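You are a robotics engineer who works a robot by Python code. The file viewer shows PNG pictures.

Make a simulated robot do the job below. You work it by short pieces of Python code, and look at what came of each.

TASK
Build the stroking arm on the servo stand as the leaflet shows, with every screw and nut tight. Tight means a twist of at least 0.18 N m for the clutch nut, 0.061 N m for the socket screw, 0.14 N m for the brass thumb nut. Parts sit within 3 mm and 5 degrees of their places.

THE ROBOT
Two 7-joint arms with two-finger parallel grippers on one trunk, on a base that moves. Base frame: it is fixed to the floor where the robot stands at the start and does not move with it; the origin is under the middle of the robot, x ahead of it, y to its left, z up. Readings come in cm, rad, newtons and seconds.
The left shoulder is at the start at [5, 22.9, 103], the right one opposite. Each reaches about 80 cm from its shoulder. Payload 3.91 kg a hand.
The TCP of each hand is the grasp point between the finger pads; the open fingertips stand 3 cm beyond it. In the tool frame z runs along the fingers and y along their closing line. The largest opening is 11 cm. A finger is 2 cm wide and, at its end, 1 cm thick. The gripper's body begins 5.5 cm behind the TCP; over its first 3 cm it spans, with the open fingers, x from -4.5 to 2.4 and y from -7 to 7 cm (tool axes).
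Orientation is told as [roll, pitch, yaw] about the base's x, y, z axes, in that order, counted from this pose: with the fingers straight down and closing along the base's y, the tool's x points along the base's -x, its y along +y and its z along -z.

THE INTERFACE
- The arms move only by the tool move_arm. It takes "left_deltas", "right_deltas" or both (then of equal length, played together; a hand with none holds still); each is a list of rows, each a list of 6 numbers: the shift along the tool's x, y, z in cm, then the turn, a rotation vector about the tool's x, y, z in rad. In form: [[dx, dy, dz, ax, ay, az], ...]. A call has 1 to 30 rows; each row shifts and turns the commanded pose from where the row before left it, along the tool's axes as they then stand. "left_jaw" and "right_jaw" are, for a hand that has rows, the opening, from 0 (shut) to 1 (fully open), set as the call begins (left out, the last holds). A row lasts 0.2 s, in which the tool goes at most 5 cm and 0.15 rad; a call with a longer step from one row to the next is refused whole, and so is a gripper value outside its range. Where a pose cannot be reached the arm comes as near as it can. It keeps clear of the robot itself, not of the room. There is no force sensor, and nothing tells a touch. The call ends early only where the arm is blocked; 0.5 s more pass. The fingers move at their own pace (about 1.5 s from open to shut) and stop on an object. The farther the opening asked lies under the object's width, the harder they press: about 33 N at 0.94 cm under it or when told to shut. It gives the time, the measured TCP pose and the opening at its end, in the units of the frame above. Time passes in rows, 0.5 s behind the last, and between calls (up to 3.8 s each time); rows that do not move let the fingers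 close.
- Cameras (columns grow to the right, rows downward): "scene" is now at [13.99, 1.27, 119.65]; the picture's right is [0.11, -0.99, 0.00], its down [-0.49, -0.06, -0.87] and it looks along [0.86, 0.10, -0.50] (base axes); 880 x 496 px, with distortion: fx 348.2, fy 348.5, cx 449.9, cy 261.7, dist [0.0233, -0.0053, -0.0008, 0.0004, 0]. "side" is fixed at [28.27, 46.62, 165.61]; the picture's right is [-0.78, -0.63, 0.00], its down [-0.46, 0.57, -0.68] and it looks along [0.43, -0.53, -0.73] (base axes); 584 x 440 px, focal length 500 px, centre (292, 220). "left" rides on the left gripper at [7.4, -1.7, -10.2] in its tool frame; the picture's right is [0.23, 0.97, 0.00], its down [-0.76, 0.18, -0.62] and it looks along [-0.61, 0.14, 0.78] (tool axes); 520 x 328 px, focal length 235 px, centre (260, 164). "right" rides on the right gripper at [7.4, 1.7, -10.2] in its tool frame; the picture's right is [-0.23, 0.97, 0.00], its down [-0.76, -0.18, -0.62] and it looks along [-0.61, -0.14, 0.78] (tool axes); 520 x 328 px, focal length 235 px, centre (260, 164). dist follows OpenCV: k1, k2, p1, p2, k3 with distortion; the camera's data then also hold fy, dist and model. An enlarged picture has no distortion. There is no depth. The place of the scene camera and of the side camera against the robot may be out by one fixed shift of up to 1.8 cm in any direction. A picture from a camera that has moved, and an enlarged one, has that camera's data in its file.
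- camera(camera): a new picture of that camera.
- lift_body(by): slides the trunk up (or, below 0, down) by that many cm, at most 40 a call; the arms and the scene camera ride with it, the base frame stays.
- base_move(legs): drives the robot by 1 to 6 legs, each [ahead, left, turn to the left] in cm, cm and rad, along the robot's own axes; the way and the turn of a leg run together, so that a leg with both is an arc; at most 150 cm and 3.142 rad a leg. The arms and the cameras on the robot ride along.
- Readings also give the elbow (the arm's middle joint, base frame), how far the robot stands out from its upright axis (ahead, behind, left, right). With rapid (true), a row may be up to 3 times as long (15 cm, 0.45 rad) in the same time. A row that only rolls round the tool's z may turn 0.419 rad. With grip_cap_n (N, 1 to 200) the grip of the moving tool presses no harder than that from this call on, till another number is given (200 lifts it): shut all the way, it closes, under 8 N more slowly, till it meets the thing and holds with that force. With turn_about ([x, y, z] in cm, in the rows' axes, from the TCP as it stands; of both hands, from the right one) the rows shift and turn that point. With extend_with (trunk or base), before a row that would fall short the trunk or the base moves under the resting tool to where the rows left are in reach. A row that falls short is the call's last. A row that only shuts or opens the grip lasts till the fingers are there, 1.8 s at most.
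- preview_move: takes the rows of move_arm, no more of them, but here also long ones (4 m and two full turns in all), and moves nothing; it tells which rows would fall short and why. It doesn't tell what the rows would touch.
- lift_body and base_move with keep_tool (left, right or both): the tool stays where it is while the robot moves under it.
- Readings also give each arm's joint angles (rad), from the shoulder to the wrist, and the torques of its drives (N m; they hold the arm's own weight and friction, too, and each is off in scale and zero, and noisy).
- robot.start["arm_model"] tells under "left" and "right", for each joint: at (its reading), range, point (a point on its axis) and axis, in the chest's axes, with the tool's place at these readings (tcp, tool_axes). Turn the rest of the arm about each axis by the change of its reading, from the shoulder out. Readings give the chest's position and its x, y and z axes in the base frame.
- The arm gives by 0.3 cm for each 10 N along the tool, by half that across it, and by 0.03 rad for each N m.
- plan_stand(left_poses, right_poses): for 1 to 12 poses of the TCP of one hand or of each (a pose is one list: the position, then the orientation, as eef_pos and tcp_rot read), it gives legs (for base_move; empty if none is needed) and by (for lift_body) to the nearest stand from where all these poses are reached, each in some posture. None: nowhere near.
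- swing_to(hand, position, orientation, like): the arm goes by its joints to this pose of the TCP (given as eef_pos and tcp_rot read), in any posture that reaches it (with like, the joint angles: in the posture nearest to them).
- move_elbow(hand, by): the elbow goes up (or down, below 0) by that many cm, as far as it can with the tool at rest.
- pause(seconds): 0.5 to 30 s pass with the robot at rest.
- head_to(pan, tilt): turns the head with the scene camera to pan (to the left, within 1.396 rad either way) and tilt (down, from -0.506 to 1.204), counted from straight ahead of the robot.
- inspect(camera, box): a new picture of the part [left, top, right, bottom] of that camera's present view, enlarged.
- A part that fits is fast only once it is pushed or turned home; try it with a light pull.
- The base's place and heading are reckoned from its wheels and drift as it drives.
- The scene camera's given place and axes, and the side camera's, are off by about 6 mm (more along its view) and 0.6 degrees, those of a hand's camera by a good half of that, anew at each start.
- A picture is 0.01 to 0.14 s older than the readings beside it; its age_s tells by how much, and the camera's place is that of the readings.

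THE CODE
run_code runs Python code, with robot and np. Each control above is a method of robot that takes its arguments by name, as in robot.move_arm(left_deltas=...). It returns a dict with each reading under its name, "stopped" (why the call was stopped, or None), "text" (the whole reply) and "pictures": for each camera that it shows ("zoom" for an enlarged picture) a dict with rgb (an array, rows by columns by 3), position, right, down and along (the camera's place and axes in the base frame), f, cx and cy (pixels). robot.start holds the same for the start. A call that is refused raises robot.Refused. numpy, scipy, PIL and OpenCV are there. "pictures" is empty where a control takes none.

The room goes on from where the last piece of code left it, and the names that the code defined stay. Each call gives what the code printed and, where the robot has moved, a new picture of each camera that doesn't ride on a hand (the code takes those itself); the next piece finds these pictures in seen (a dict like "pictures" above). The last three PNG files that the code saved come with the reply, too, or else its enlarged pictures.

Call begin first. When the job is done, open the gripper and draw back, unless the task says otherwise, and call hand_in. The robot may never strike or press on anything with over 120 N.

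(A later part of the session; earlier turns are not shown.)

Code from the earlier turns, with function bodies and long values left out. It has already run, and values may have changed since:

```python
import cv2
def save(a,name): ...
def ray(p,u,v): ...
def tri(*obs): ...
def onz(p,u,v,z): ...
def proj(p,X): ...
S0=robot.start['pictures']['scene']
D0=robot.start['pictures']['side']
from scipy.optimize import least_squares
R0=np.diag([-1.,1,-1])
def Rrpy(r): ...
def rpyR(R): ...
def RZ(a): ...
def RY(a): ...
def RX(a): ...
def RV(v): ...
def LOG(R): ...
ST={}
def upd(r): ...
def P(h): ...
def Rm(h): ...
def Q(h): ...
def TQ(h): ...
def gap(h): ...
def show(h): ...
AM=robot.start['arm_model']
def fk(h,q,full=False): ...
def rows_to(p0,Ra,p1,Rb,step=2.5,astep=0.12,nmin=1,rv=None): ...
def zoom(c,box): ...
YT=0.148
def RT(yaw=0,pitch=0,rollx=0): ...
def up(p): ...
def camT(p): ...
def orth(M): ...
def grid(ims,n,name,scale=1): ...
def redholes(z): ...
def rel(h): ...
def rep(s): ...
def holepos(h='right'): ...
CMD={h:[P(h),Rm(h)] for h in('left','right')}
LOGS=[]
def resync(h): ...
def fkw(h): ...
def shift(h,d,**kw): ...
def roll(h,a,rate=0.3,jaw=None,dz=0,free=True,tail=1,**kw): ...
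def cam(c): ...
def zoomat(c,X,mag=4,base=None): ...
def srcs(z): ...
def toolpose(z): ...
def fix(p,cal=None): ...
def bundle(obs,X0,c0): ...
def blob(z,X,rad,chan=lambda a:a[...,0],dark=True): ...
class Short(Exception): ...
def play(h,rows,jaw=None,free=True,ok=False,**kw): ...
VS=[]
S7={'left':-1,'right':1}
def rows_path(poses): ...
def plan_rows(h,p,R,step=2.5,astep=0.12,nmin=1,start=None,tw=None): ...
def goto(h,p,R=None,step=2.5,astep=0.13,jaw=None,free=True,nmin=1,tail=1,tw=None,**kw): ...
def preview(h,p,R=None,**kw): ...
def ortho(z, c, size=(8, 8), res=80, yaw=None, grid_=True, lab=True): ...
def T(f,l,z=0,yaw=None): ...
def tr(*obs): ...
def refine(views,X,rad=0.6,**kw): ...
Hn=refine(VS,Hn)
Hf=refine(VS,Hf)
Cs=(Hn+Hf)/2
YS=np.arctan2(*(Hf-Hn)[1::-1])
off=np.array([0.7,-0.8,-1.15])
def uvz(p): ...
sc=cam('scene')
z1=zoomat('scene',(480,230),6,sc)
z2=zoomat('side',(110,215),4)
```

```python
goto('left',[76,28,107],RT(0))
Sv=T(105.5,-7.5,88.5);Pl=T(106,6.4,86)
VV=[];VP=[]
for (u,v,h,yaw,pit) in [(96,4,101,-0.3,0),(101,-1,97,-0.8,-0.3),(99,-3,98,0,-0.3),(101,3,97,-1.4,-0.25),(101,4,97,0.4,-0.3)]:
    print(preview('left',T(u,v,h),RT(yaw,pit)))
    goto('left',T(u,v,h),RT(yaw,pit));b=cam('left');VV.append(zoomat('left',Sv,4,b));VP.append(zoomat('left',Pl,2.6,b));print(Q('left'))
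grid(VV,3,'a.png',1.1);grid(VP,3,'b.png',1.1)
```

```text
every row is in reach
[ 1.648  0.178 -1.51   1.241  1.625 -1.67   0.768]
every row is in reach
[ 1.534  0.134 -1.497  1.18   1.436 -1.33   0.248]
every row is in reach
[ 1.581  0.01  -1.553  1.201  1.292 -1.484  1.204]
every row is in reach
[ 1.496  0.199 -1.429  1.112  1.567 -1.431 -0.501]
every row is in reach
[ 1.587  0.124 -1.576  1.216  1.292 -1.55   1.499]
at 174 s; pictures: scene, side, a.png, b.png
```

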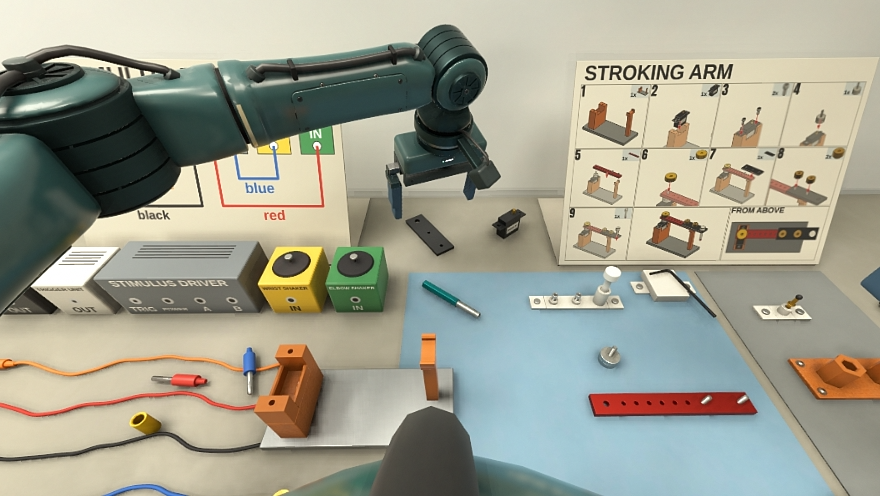

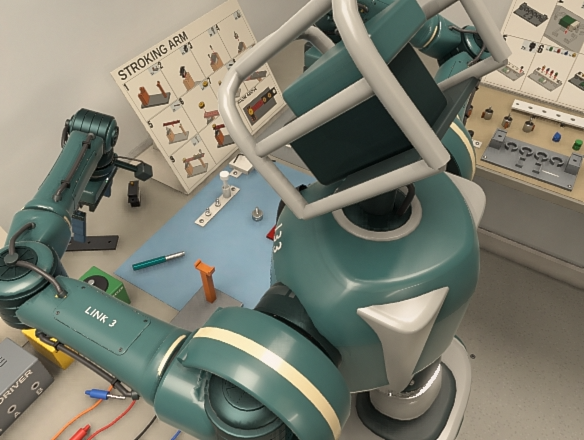

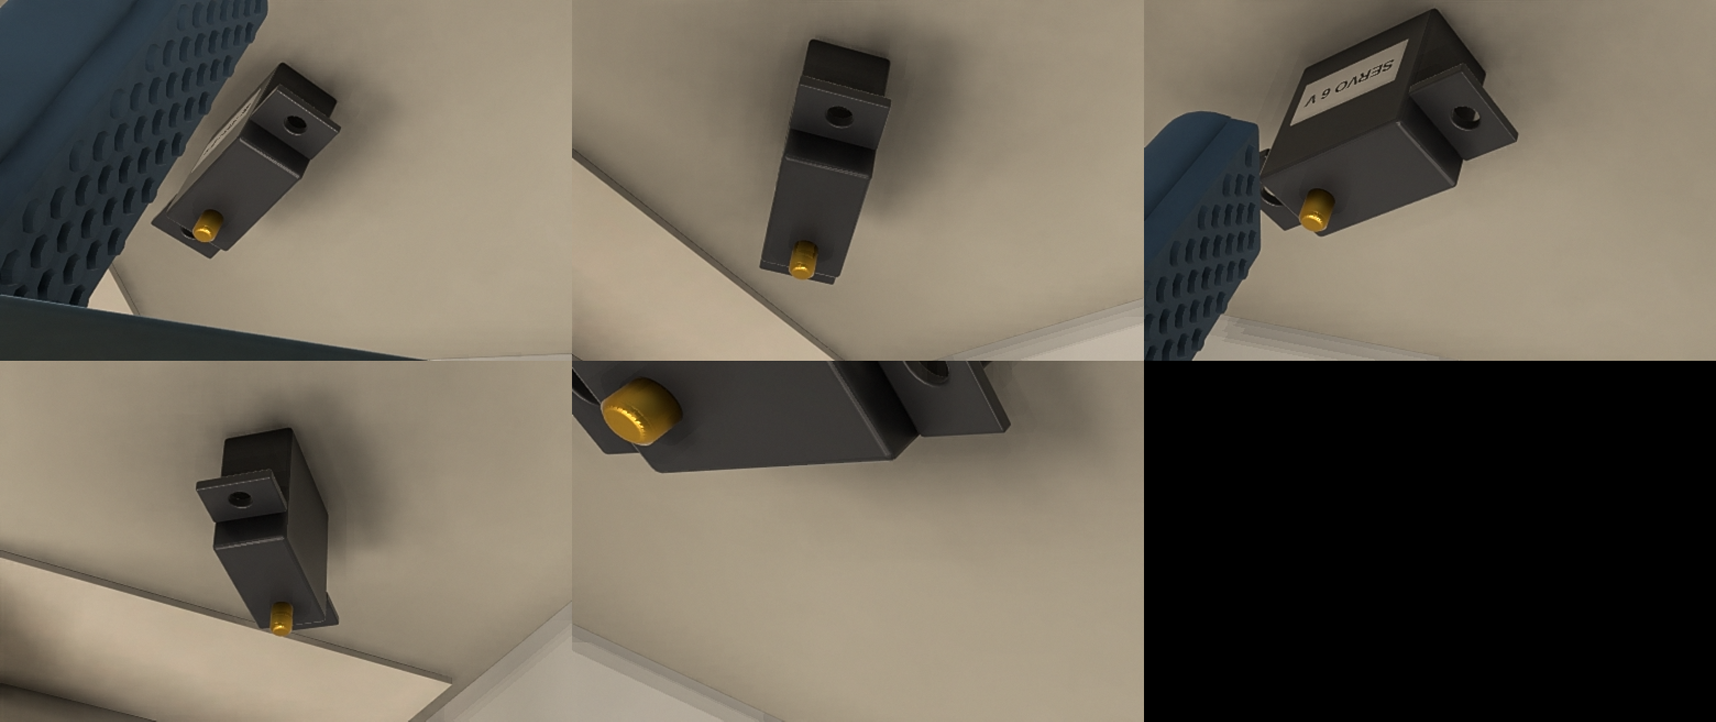

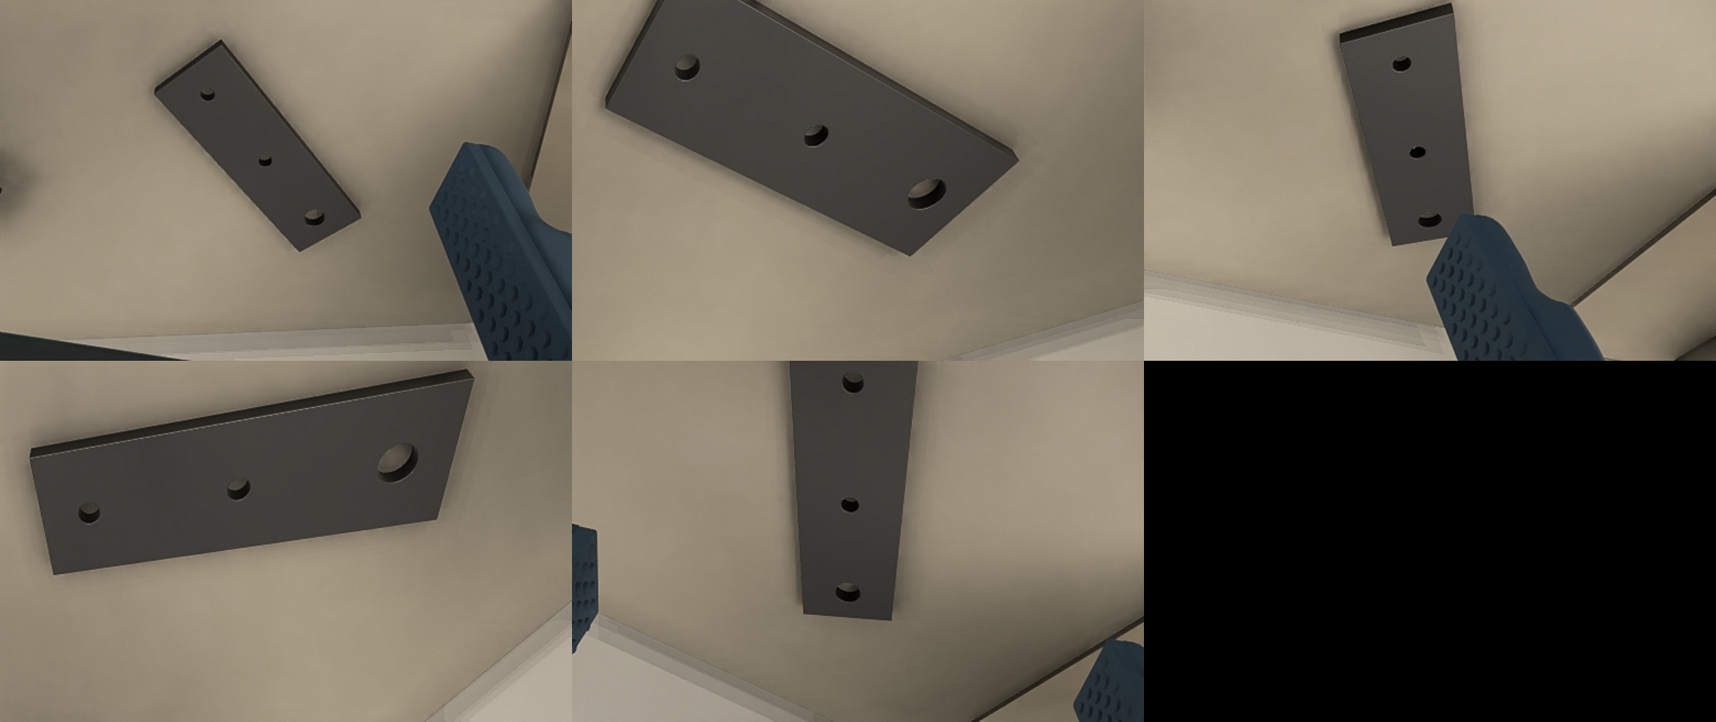

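```python
def G(views,n,scale,x,y):
    H=max(i['rgb'].shape[0] for i in views);W=max(i['rgb'].shape[1] for i in views)
    x/=scale;y/=scale;i=int(y//H)*n+int(x//W);return views[i],x%W,y%H
def trg(views,n,scale,*xy): return tr(*[G(views,n,scale,*p) for p in xy])
f={}
f['tabhole']=trg(VV,3,1.1,(296,124),(839,116),(1465,118),(239,499))
f['shafttop']=trg(VV,3,1.1,(205,232),(802,270),(1314,220),(282,628),(626,423))
f['tabA']=trg(VV,3,1.1,(340,129),(890,106),(1518,138),(272,478),(1006,432))
f['tabB']=trg(VV,3,1.1,(280,91),(800,85),(1462,71),(197,489))
f['topA']=trg(VV,3,1.1,(302,176),(871,176),(1456,183),(284,538),(891,459))
f['topB']=trg(VV,3,1.1,(243,138),(785,156),(1398,121),(214,547))
f['botB']=trg(VV,3,1.1,(282,63),(811,39),(1435,9),(225,438))
f['p1']=trg(VP,3,1.1,(207.5,94),(687,67),(1402,64),(89,513),(853,382))
f['p2']=trg(VP,3,1.1,(265,160),(816,135),(1417.5,152),(238,488),(850,504))
f['p3']=trg(VP,3,1.1,(314.5,216),(927,193),(1429.5,219),(398,462),(848,592))
f['pc']=trg(VP,3,1.1,(300,251),(910,256),(1393,246),(437,519),(803,613))
f['pd']=trg(VP,3,1.1,(361,217),(1018,161),(474,378),(892,620))
f['pe']=trg(VP,3,1.1,(156,94),(607,107),(1341,43),(53,575))
for k,v in f.items(): print(k,v[0],uvz(v[0]),v[1])
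d=f['shafttop'][0]-f['tabhole'][0];YV=np.arctan2(d[1],d[0]);print(YV,np.linalg.norm(d[:2]))
Sc=f['tabhole'][0]+T(2.75,0,0,YV)
d=f['p3'][0]-f['p1'][0];YP=np.arctan2(d[1],d[0]);print(YP,np.linalg.norm(d[:2]))
grid([ortho(z,Sc,(5,9),70,YV) for z in VV[:4]]+[ortho(VP[3],f['p2'][0],(5,13),50,YP)],5,'a.png')
```

```text
tabhole [103.809   8.522  88.106] [103.931  -6.879  88.106] [0.036, 0.049, 0.029, 0.022]
shafttop [106.681   6.011  89.561] [106.401  -9.786  89.561] [0.063, 0.046, 0.06, 0.024, 0.06]
tabA [104.033   9.66   88.016] [104.32   -5.787  88.016] [0.092, 0.047, 0.084, 0.096, 0.038]
tabB [102.75    8.223  88.07 ] [102.839  -7.019  88.07 ] [0.05, 0.056, 0.064, 0.024]
topA [105.07    8.688  88.833] [105.202  -6.901  88.833] [0.067, 0.059, 0.087, 0.068, 0.053]
topB [103.826   7.289  88.841] [103.766  -8.101  88.841] [0.068, 0.047, 0.054, 0.031]
botB [103.815   7.255  85.033] [103.749  -8.133  85.033] [0.009, 0.036, 0.026, 0.017]
p1 [100.076  18.148  85.58 ] [101.658   3.192  85.58 ] [0.021, 0.046, 0.033, 0.027, 0.039]
p2 [103.226  20.955  85.533] [105.187   5.504  85.533] [0.044, 0.08, 0.028, 0.025, 0.041]
p3 [106.339  23.727  85.452] [108.675   7.787  85.452] [0.085, 0.104, 0.037, 0.038, 0.038]
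pc [108.557  23.309  85.482] [110.808   7.046  85.482] [0.073, 0.088, 0.049, 0.048, 0.063]
pd [106.15   25.957  85.529] [108.817  10.021  85.529] [0.066, 0.088, 0.028, 0.032]
pe [100.203  15.935  85.607] [101.457   0.985  85.607] [0.048, 0.054, 0.066, 0.062]
-0.7184199598774486 3.8140702414874483
0.7277023885912564 8.387617538185335
at 174 s; pictures: a.png
```

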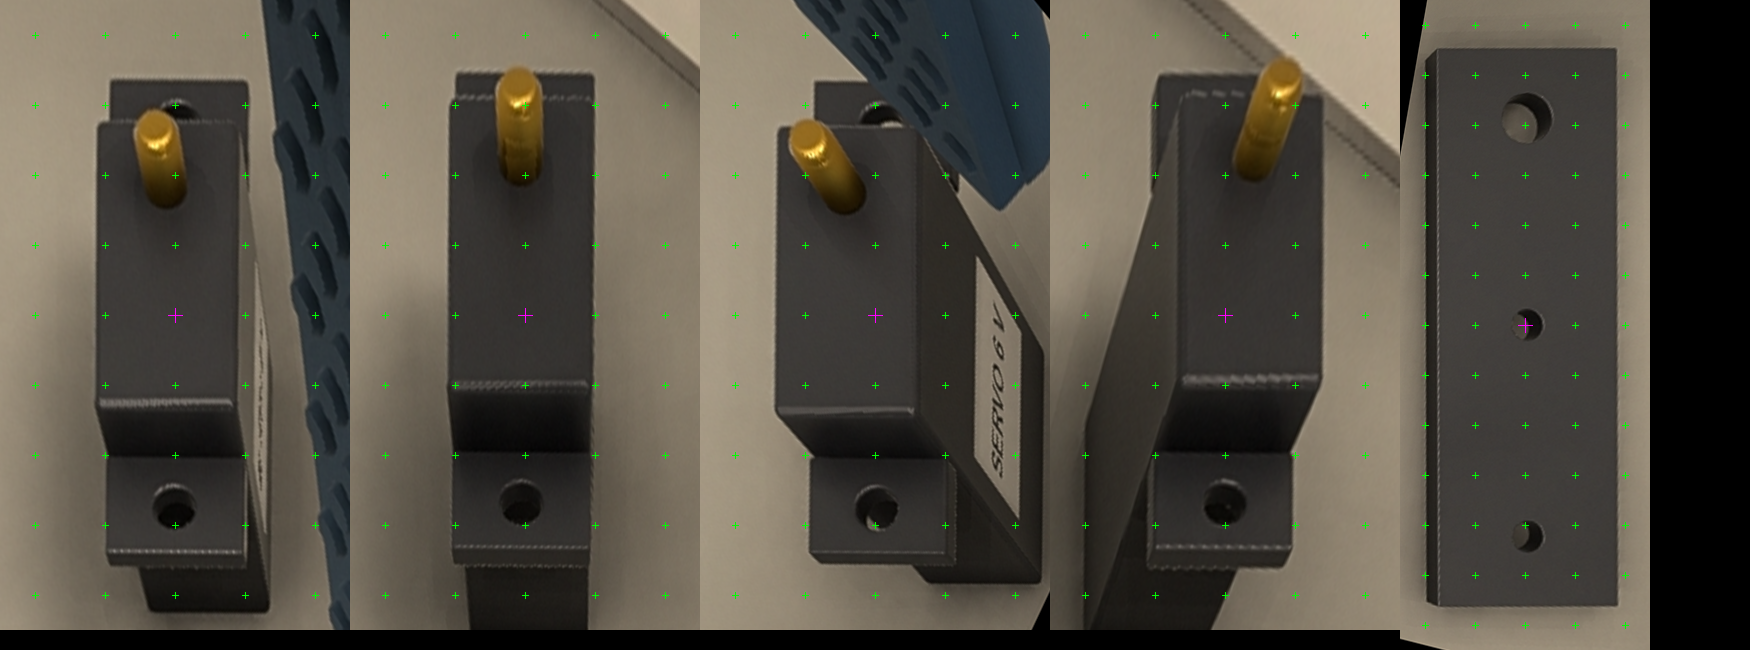

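```python
YV=-0.727;Sc=f['tabhole'][0]+T(2.75,0,0,YV)
def RA(yaw,pitch=0,rollx=0): return RZ(yaw)@RY(pitch)@RX(rollx)@R0
def jaw(h,g,n=2,free=True,**kw):
    r=play(h,[[0]*6]*n,jaw=g/11.0,free=free,**kw);return gap(h)
def tool2w(z,p):
    t,R=fix(z)['tool'];return t+R@np.array(p,float)
def mark(z,pts,col=(255,0,0),im=None,size=9):
    im=z['rgb'].copy() if im is None else im
    for X in pts:
        u,v=proj(fix(z),X);cv2.drawMarker(im,(int(u),int(v)),col,cv2.MARKER_CROSS,size,1)
    return im
goto('left',T(99,0,98),RA(YV,-0.3))
ims=[]
for g in (4,0):
    print(jaw('left',g),ST['t']);print(jaw('left',g),ST['t'])
    b=cam('left');z=zoomat('left',tool2w(b,[0,0,2]),3,b)
    ims.append(mark(z,[tool2w(z,[x,s*g/2,zz]) for x in(-1,0,1) for s in(-1,1) for zz in(0,3)]))
ims.append(zoomat('scene',P('left')-[0,0,1],8))
jaw('left',4.5)
grid(ims[:2],2,'a.png',1.6);grid(ims[2:],1,'b.png')
```

```text
4.07 177.7
4.07 178.2
0.0 179.4
0.0 179.9
at 181 s; pictures: scene, side, a.png, b.png
```

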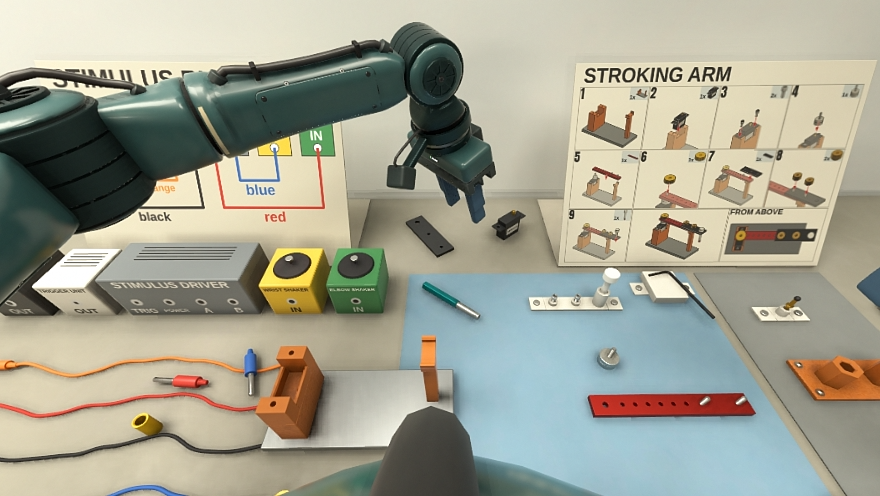

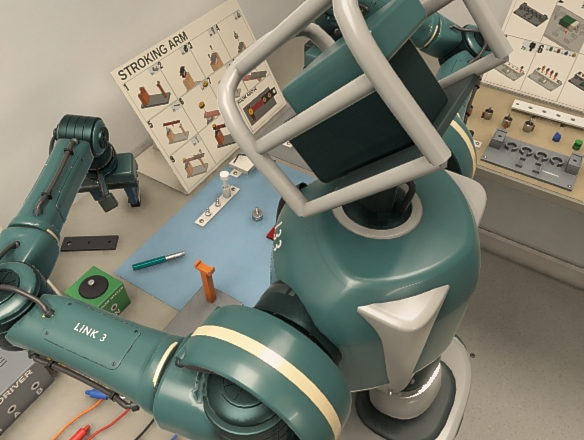

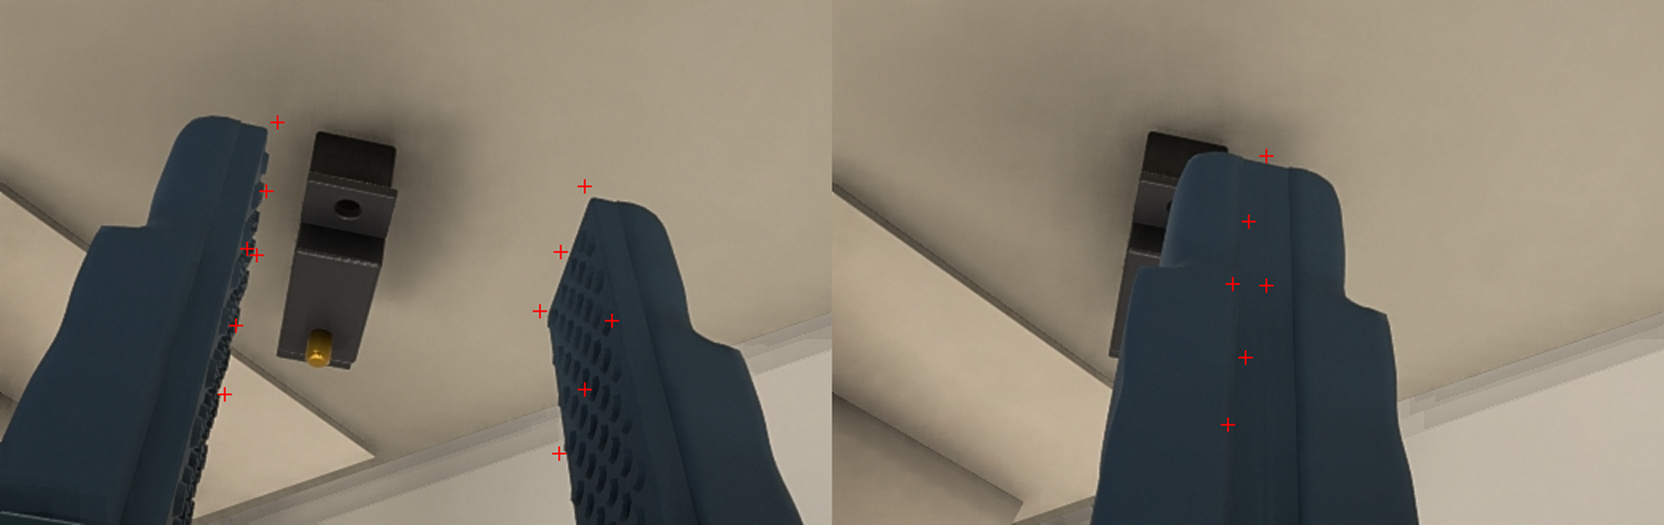

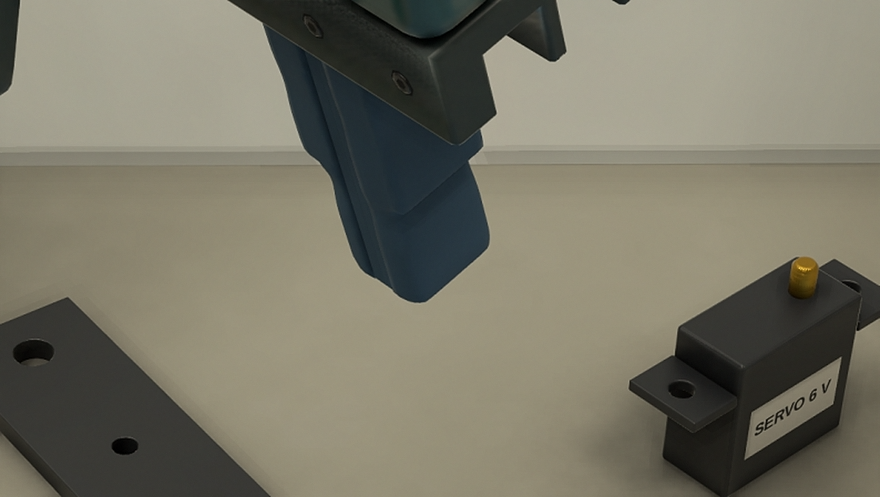

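```python
for p in [(572+5,157),(830,357),(5,565),(448,683)]:
    z,u,v=G(VV,3,1.1,*p);print(uvz(onz(fix(z),u,v,85.3)))
TIP=2.9
Rg=RA(YV,-0.4)
tip=np.r_[Sc[:2],87.3]+T(0.25,0,0,YV);Pg=tip-TIP*Rg[:,2]
goto('left',Pg-6*Rg[:,2],Rg)
goto('left',Pg-3*Rg[:,2],Rg,step=1)
b=cam('left');z=zoomat('left',Sc,3,b)
def servo_pts(c,yaw): return [c+T(a,b_,h,yaw) for a,b_,h in[(-2.75,0,0),(-3.35,1,0),(-3.35,-1,0),(-2,1,.76),(-2,-1,.76),(2,1,.76),(2,-1,.76),(1.05,0,1.46)]]
grid([mark(z,servo_pts(Sc,YV))],1,'a.png',1.6);show('left')
```

```text
[103.468 -16.259  85.3  ]
[114.635 -16.565  85.3  ]
[ 99.227 -16.689  85.3  ]
[115.751 -16.581  85.3  ]
left p [104.49   8.01  92.72] rpy [ 0.001 -0.397 -0.726] gap 4.56 q [ 1.433 -0.101 -1.471  0.812  1.377 -1.162  0.037] tq [15.62 -1.01  5.05  0.75  0.02  0.3  -0.03]
at 184 s; pictures: scene, side, a.png
```

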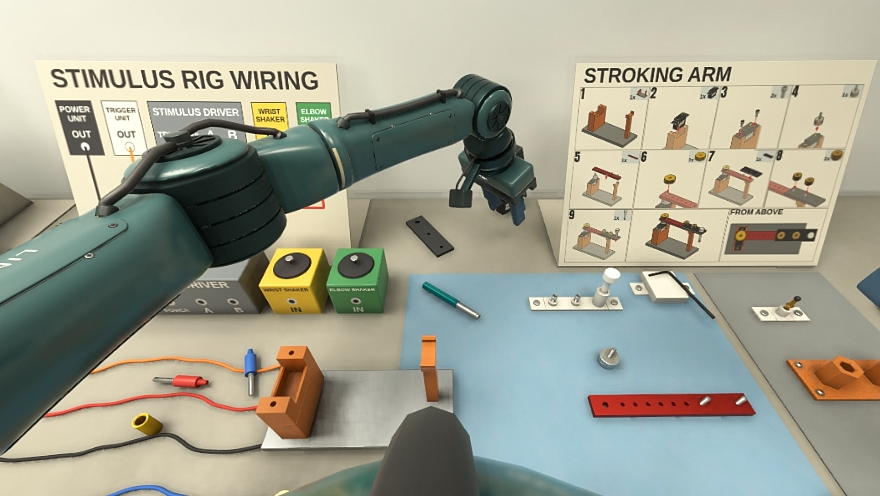

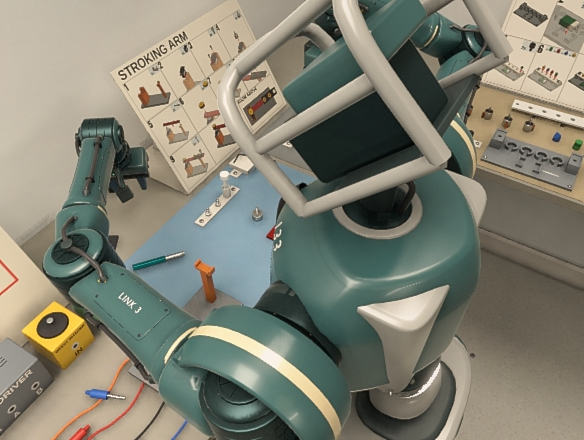

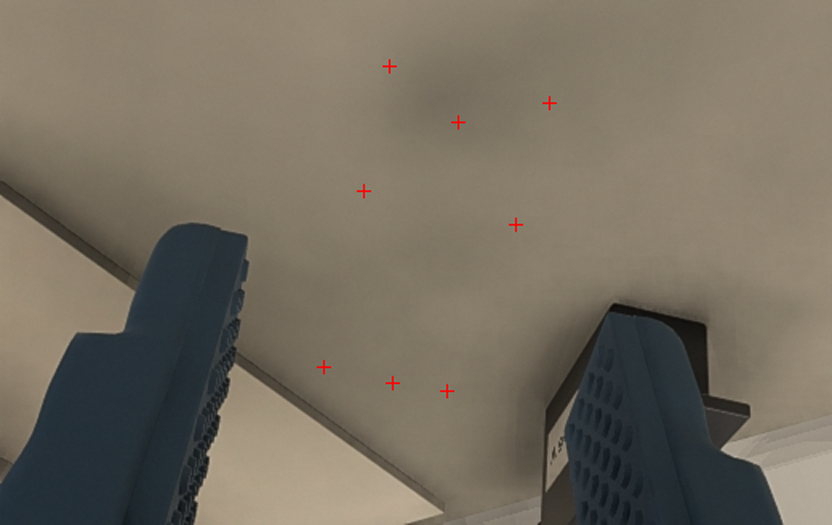

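```python
b0=cam('left');s0=zoomat('side',(130,180),4)
goto('left',Pg-10*Rg[:,2],Rg,step=1.5)
b=cam('left');z=zoomat('left',Sc,2,b)
s1=zoomat('side',(130,180),4)
grid([b0,mark(z,servo_pts(Sc,YV)),s0,s1],2,'a.png',1.3)
grid([zoomat('scene',(490,220),6)],1,'b.png')
for l in LOGS[-5:]: print(l[1],l[2],l[7])
```

```text
179.9 [97.81 14.54 98.  ] [15.3   0.2   6.67  0.27 -0.04  0.17 -0.01]
181.1 [97.81 14.54 98.  ] [15.29  0.23  6.59  0.24 -0.04  0.17  0.02]
182.5 [103.23   8.7   95.52] [16.51  0.16  5.63  0.93 -0.1   0.35  0.04]
183.9 [104.49   8.01  92.72] [15.62 -1.01  5.05  0.75  0.02  0.3  -0.03]
185.4 [102.48   9.93  99.11] [15.72 -0.25  6.1   0.17  0.06  0.21 -0.06]
at 185 s; pictures: scene, side, a.png, b.png
```

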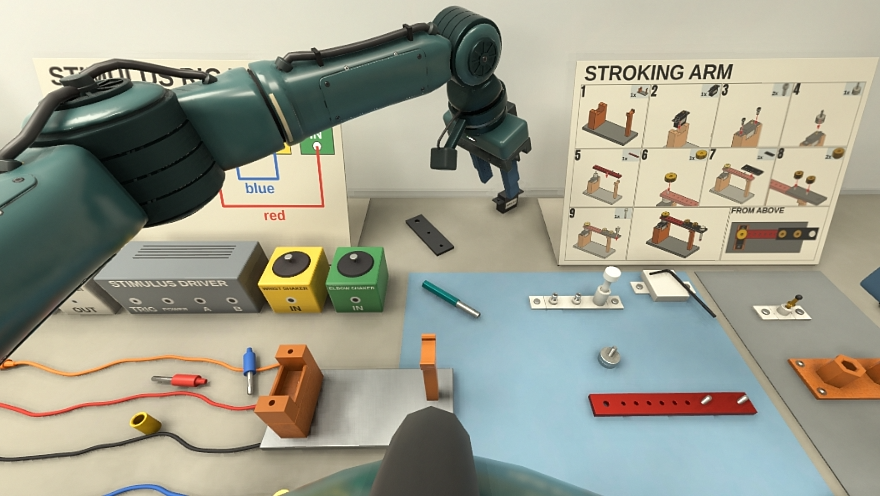

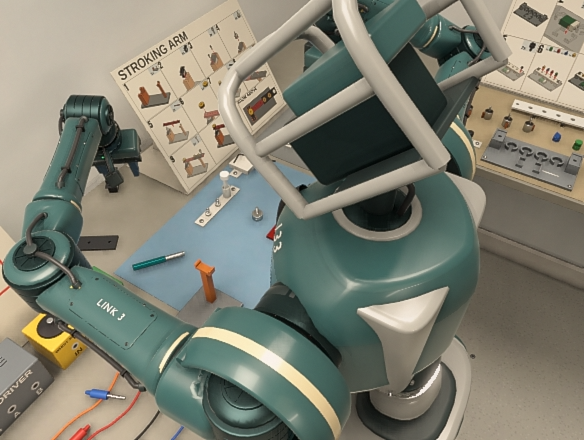

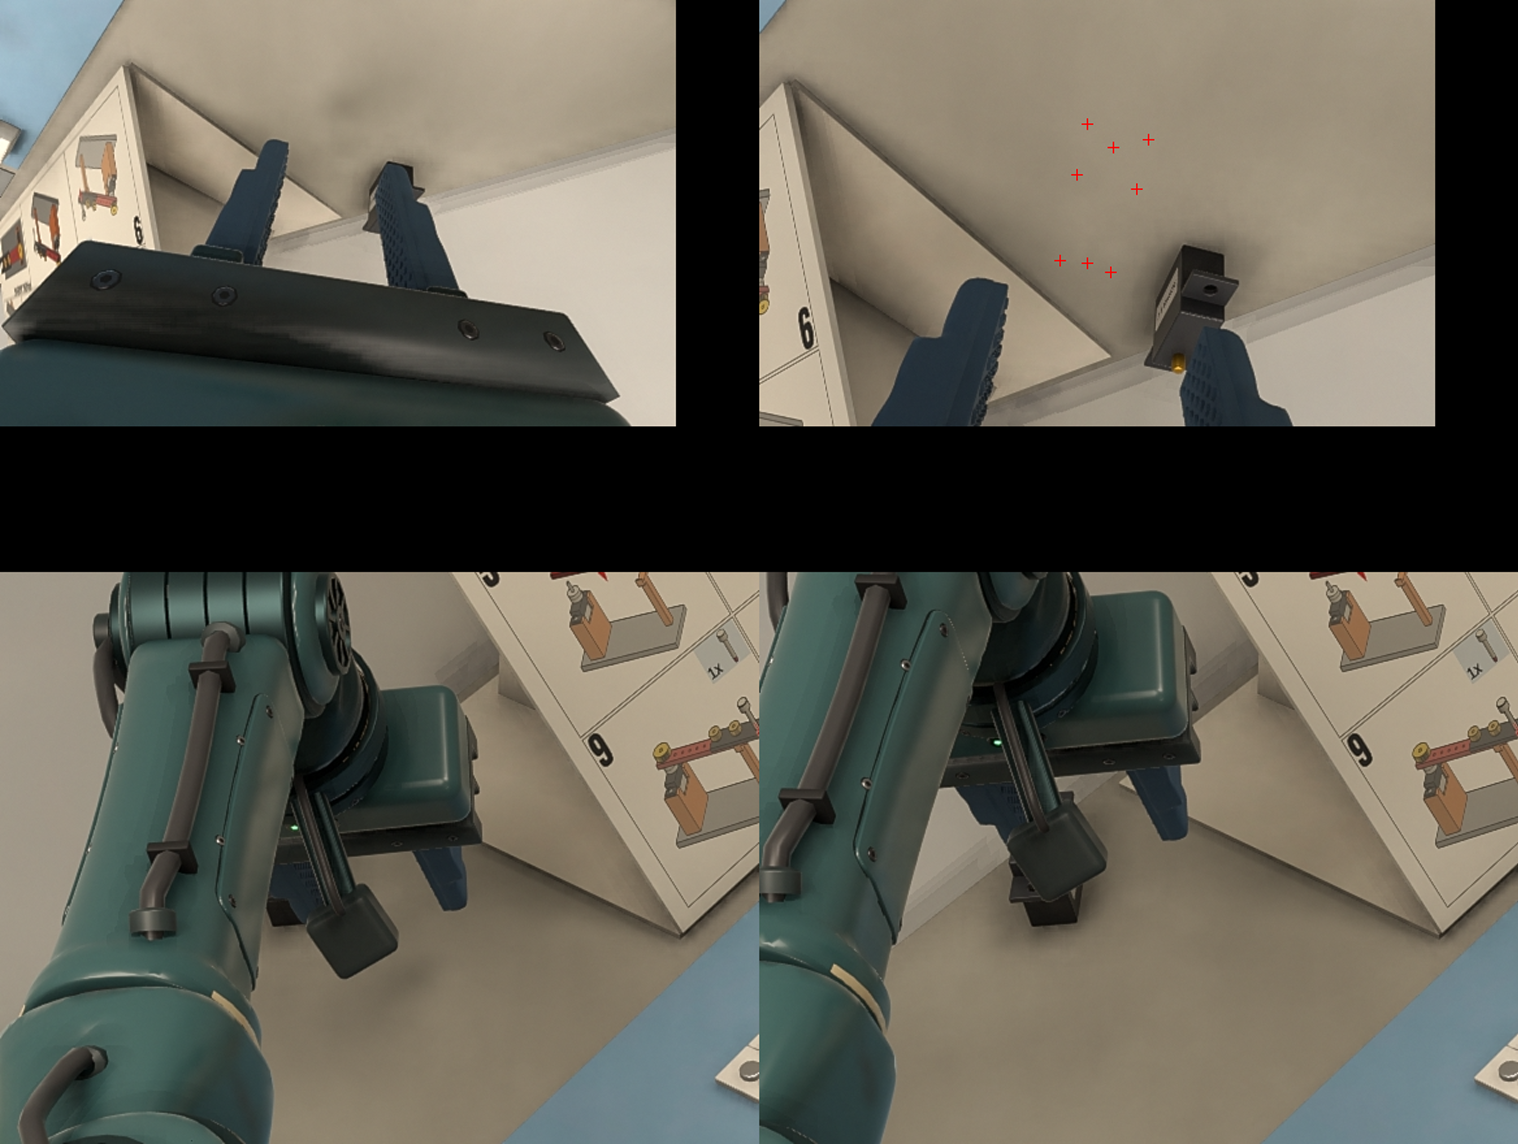

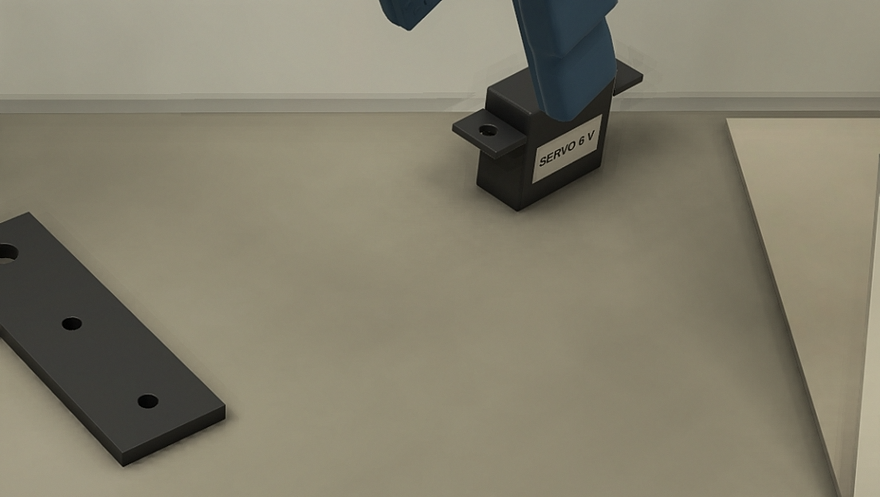

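```python
jaw('left',11)
Sv=T(112.5,-9.5,88)
VV=[]
for (u,v,h,yaw,pit) in [(105,-2,97,-0.87,-0.45),(104,-5,98,-0.1,-0.45),(107,0,96,-1.3,-0.45)]:
    pv=preview('left',T(u,v,h),RT(yaw,pit));print(pv)
    goto('left',T(u,v,h),RT(yaw,pit));b=cam('left');VV.append(zoomat('left',Sv,4,b));print(Q('left'))
VV.append(b)
grid(VV,2,'a.png',1.6)
```

```text
every row is in reach
[ 1.491  0.119 -1.442  1.056  1.415 -1.185  0.068]
every row is in reach
[ 1.569 -0.073 -1.55   1.012  1.178 -1.349  1.031]
every row is in reach
[ 1.433  0.052 -1.309  0.763  1.555 -1.276 -0.649]
at 192 s; pictures: scene, side, a.png
```

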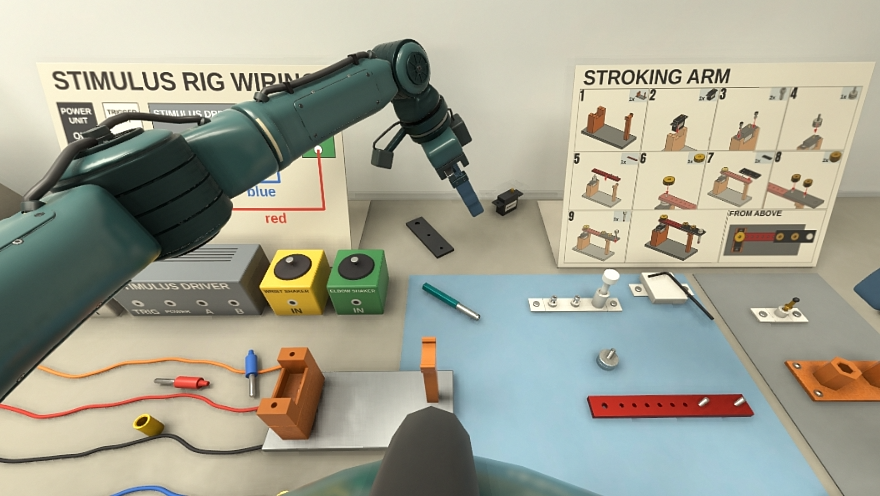

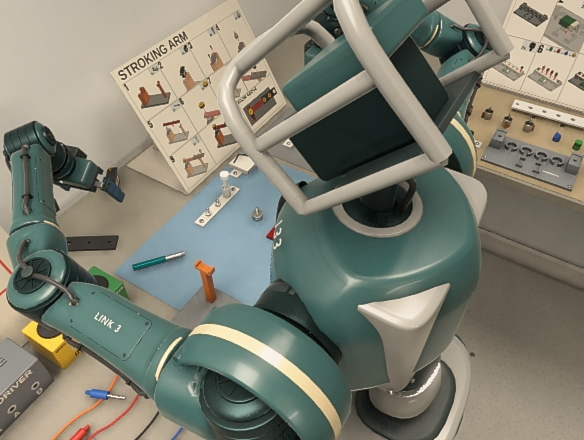

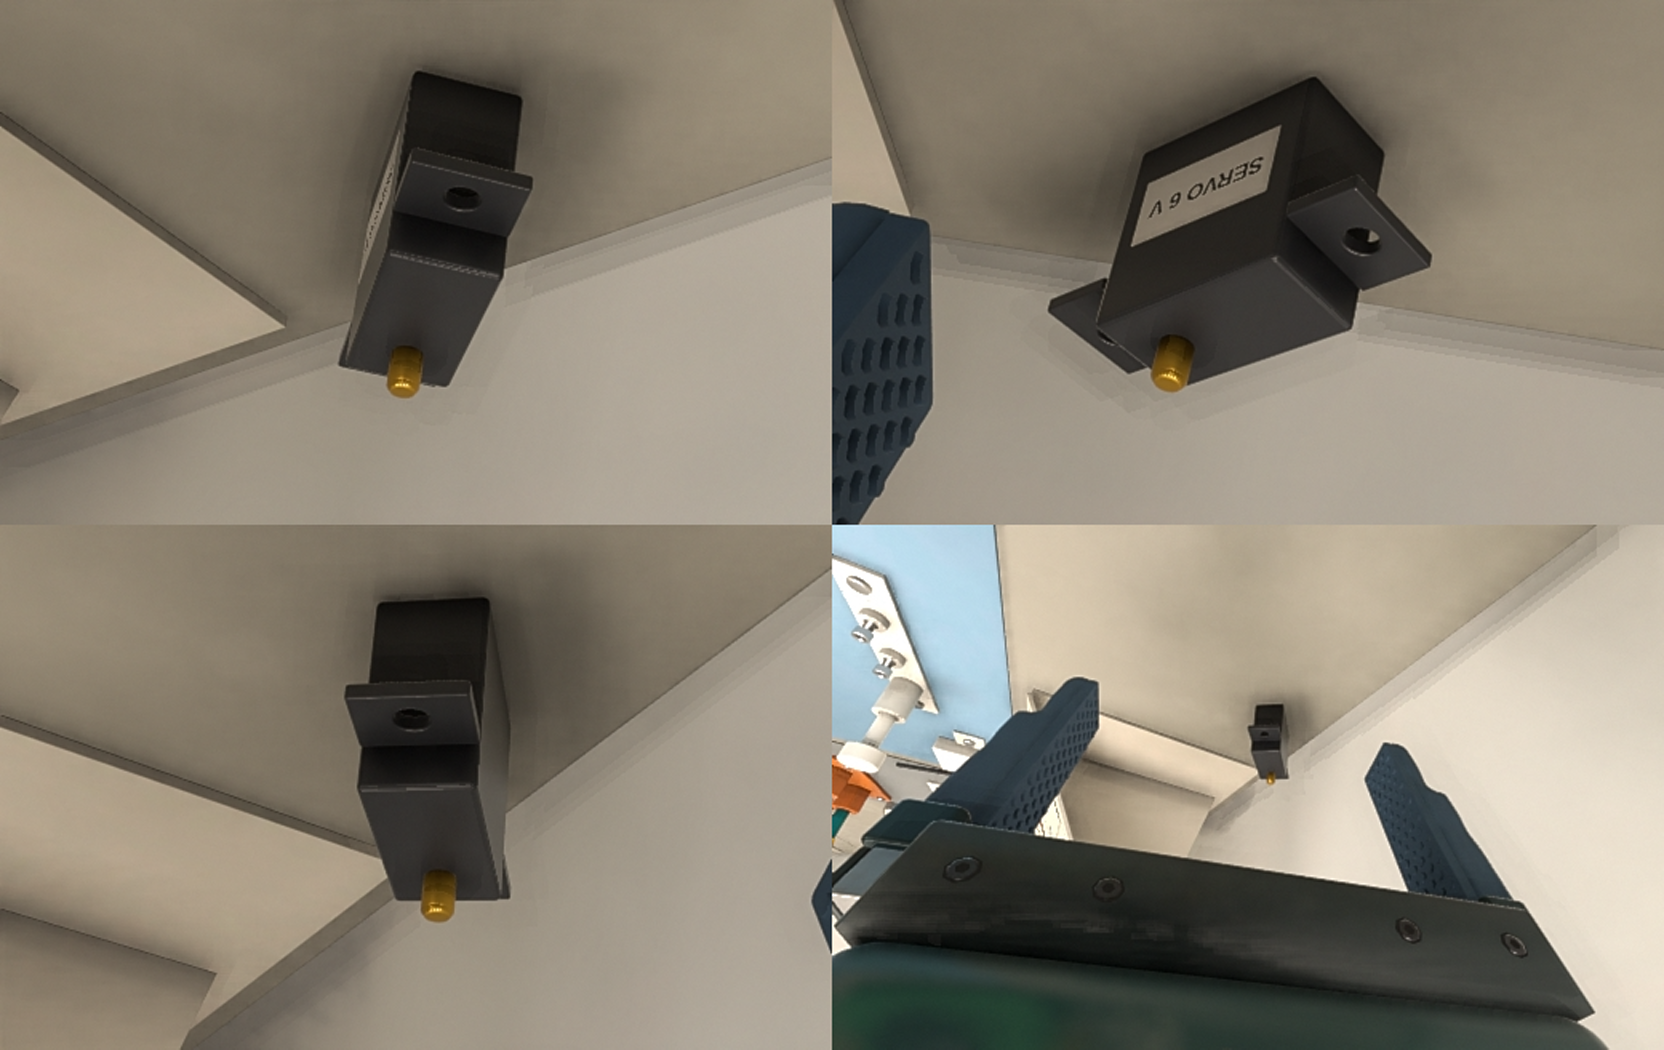

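```python
f2={}
f2['tabhole']=trg(VV,2,1.6,(462,198),(1361,241),(411,719))
f2['shafttop']=trg(VV,2,1.6,(403,388),(1170,380),(437,912))
f2['topB']=trg(VV,2,1.6,(391,252),(1276,258),(360,784))
f2['botB']=trg(VV,2,1.6,(416,71),(1315,77),(379,603))
f2['suppcorner']=trg(VV,2,1.6,(286,324),(920,235))
for k,v in f2.items(): print(k,v[0],uvz(v[0]),v[1])
d=f2['shafttop'][0]-f2['tabhole'][0];YV=np.arctan2(d[1],d[0]);print(YV,np.linalg.norm(d[:2]))
Sc=f2['tabhole'][0]+T(2.75,0,0,YV);print(uvz(Sc))
for p in [(825,158),(540,254),(1660,348),(1380,305),(825,572),(530,790),(1590,527)]:
    z,u,v=G(VV,2,1.6,*p);print('wall',uvz(onz(fix(z),u,v,85.0)))
z=VV[3];t,R=fix(z)['tool']
for p in [(935,822),(1522,908),(836,925),(1594,1012)]:
    _,u,v=G(VV,2,1.6,*p);o,d=ray(fix(z),u,v);o=R.T@(o-t);d=R.T@d;print('rail',o+d*(2.4-o[0])/d[0])
grid([ortho(z,Sc,(5,9),70,YV) for z in VV[:3]],5,'a.png')
```

```text
tabhole [111.28    8.889  88.114] [111.375  -7.617  88.114] [0.027, 0.047, 0.03]
shafttop [113.978   6.342  89.653] [113.667 -10.534  89.653] [0.015, 0.032, 0.024]
topB [111.239   7.679  88.854] [111.155  -8.808  88.854] [0.01, 0.061, 0.066]
botB [111.223   7.654  85.078] [111.136  -8.831  85.078] [0.022, 0.045, 0.026]
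suppcorner [116.777   1.064  85.67 ] [115.657 -16.168  85.67 ] [0.206, 0.206]
-0.7568147222560155 3.709734217325604
[113.074  -9.78   88.114]
wall [116.847  -3.922  85.   ]
wall [116.722 -10.14   85.   ]
wall [116.931  -2.037  85.   ]
wall [116.885  -7.683  85.   ]
wall [116.87   -4.102  85.   ]
wall [116.655 -12.488  85.   ]
wall [116.93    8.008  85.   ]
rail [ 2.4   -5.345 -5.831]
rail [ 2.4    5.152 -5.752]
rail [ 2.4   -5.36  -7.596]
rail [ 2.4    5.237 -7.611]
at 192 s; pictures: a.png
```

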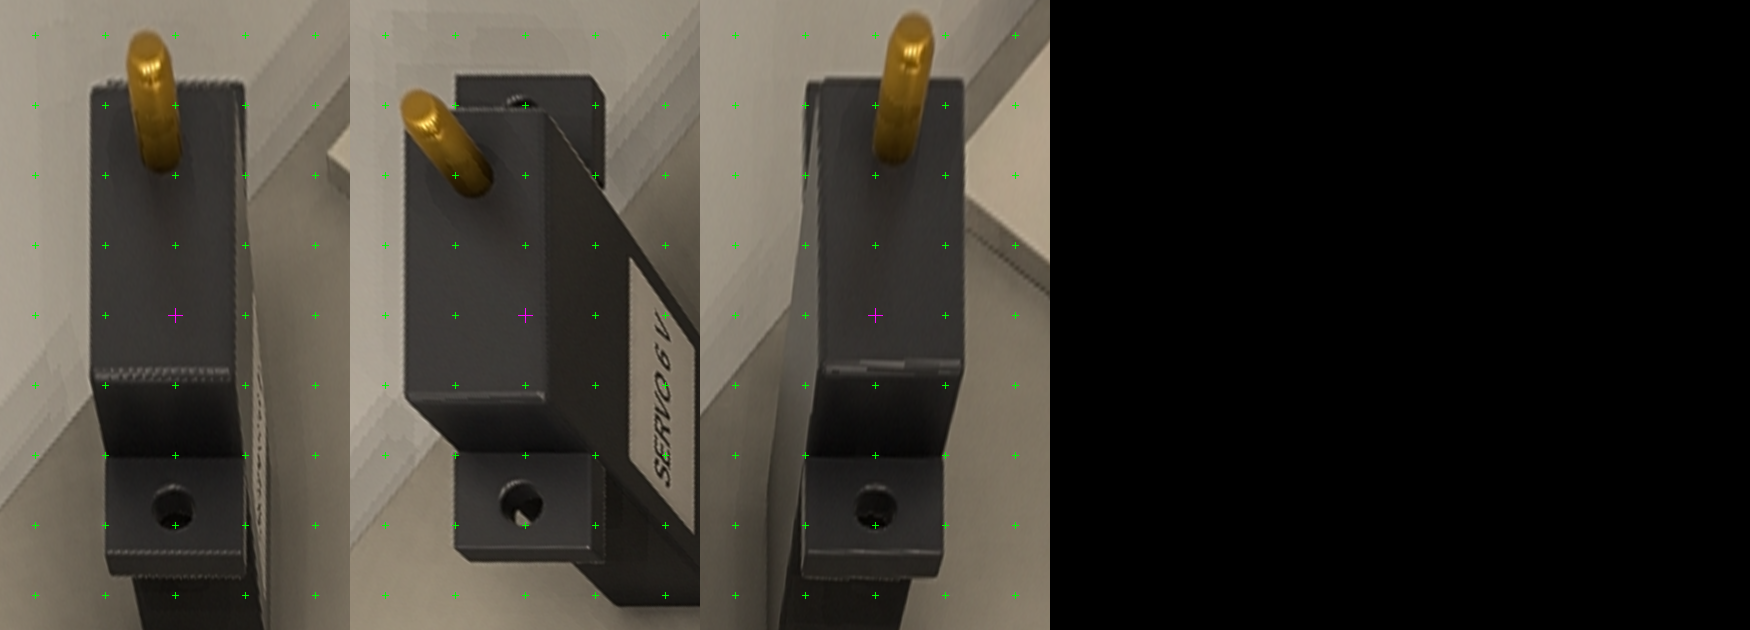

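```python
YV=-0.755
Rg=RA(YV,-0.75)
tip=np.r_[Sc[:2],87.4]+T(-0.1,0,0,YV);Pg=tip-TIP*Rg[:,2]
def body_pts(p,R,g=4):
    pts=[[x,y,z] for x in(-4.5,2.4) for y in(-5.4,5.4) for z in(-5.5,-8.5,-11)]+[[x,s*(g/2+1),3] for x in(-1,1) for s in(-1,1)]+[[x,s*(g/2+2),-1] for x in(-1,1) for s in(-1,1)]+[[7.4+x,y,-10.2+z] for x in(-2.5,2.5) for y in(-4.2,4.2) for z in(-2.5,2.5)]
    return np.array([uvz(p+R@np.array(q)) for q in pts])
B=body_pts(Pg,Rg,3.6);print(B.max(0),B.min(0))
print(preview('left',Pg,Rg))
def ik(h,p,R,q0=None):
    C=orth(np.array(ST['chest axes']).T);pc=C.T@(np.array(p)-ST['chest position']);Rc=C.T@R
    q0=Q(h) if q0 is None else q0;rg=np.array(AM[h]['range'])
    def res(q):
        a,b=fk(h,q);return np.r_[a-pc,30*LOG(b@Rc.T),0.05*(q-q0)]
    s=least_squares(res,np.clip(q0,rg[:,0]+.011,rg[:,1]-.011),bounds=(rg[:,0]+.01,rg[:,1]-.01));return s.x,np.linalg.norm(s.fun[:6])
print(ik('left',Pg,Rg))
```

```text
[115.745   6.937 100.638] [ 98.643 -12.063  86.645]
every row is in reach
(array([ 1.302, -0.216, -1.309,  0.395,  1.48 , -0.744, -0.449]), np.float64(0.0002011644863156295))
at 192 s; pictures: scene, side
```

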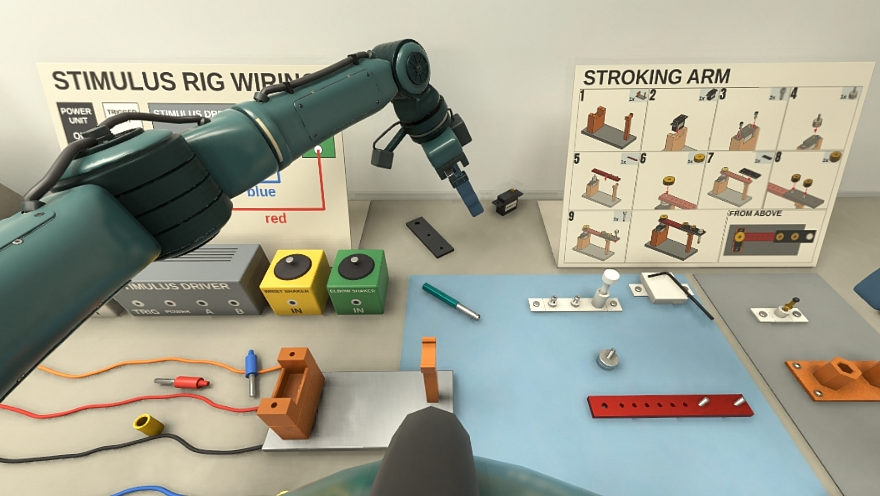

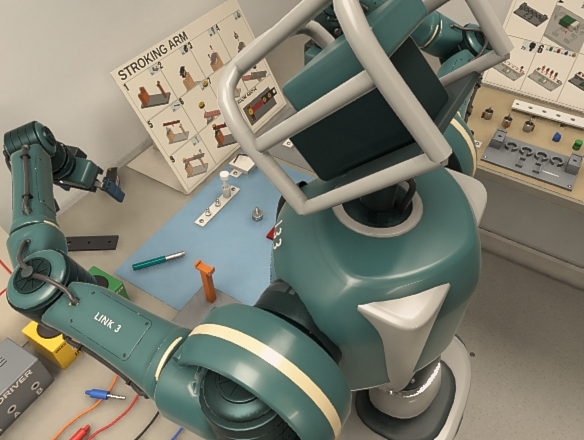

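```python
jaw('left',3.8)
goto('left',Pg-7*Rg[:,2],Rg)
goto('left',Pg-3*Rg[:,2],Rg,step=1)
b=cam('left');z=zoomat('left',Sc,3,b)
grid([mark(z,servo_pts(Sc,YV))],1,'a.png',1.6);show('left');print(ST['left_elbow'])
```

```text
left p [110.31   9.89  91.91] rpy [ 0.    -0.749 -0.756] gap 3.82 q [ 1.314 -0.035 -1.353  0.737  1.375 -0.791 -0.213] tq [16.36 -0.47  4.65  2.08  0.07  0.61  0.02]
[75.16, 33.9, 107.83]
at 196 s; pictures: scene, side, a.png
```

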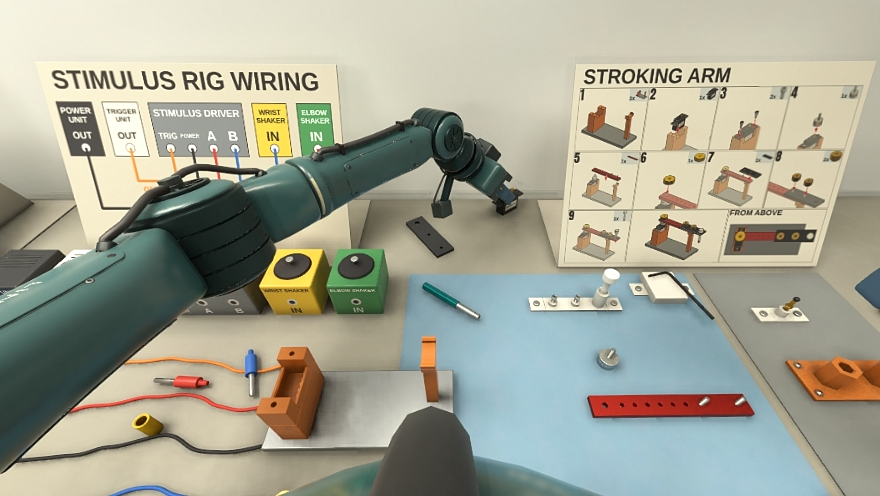

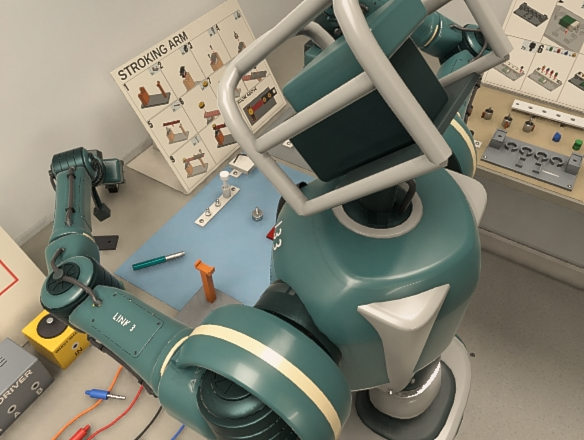

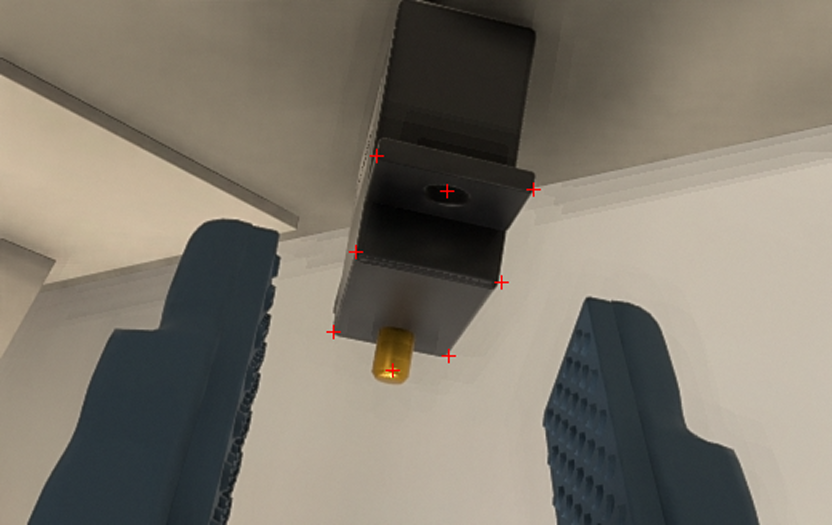

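```python
goto('left',Pg,Rg,step=0.8)
b=cam('left');z1=zoomat('left',Sc,3,b);m1=mark(z1,servo_pts(Sc,YV))
print(jaw('left',0,free=False));show('left')
z2=zoomat('left',Sc,3);m2=mark(z2,servo_pts(Sc,YV))
t,R=fix(z2)['tool'];SvT=(R.T@(Sc-t),R.T@RZ(YV))
shift('left',T(-0.7,0,1.5),step=0.6)
shift('left',T(-6,3,6),step=1.5)
z3=zoomat('left',tool2w(cam('left'),SvT[0]),3)
grid([m1,m2,z3],3,'a.png',1.1);show('left')
```

```text
1.92
left p [111.74   8.52  89.54] rpy [-0.001 -0.75  -0.756] gap 1.92 q [ 1.297 -0.199 -1.292  0.429  1.445 -0.754 -0.426] tq [16.52 -1.44  3.08  2.45  0.23  0.48  0.02]
left p [104.58  10.46  97.15] rpy [-0.002 -0.749 -0.756] gap 1.92 q [ 1.4    0.19  -1.422  1.229  1.269 -0.88   0.155] tq [15.98 -0.45  6.92  1.01 -0.05  0.63  0.  ]
at 201 s; pictures: scene, side, a.png
```

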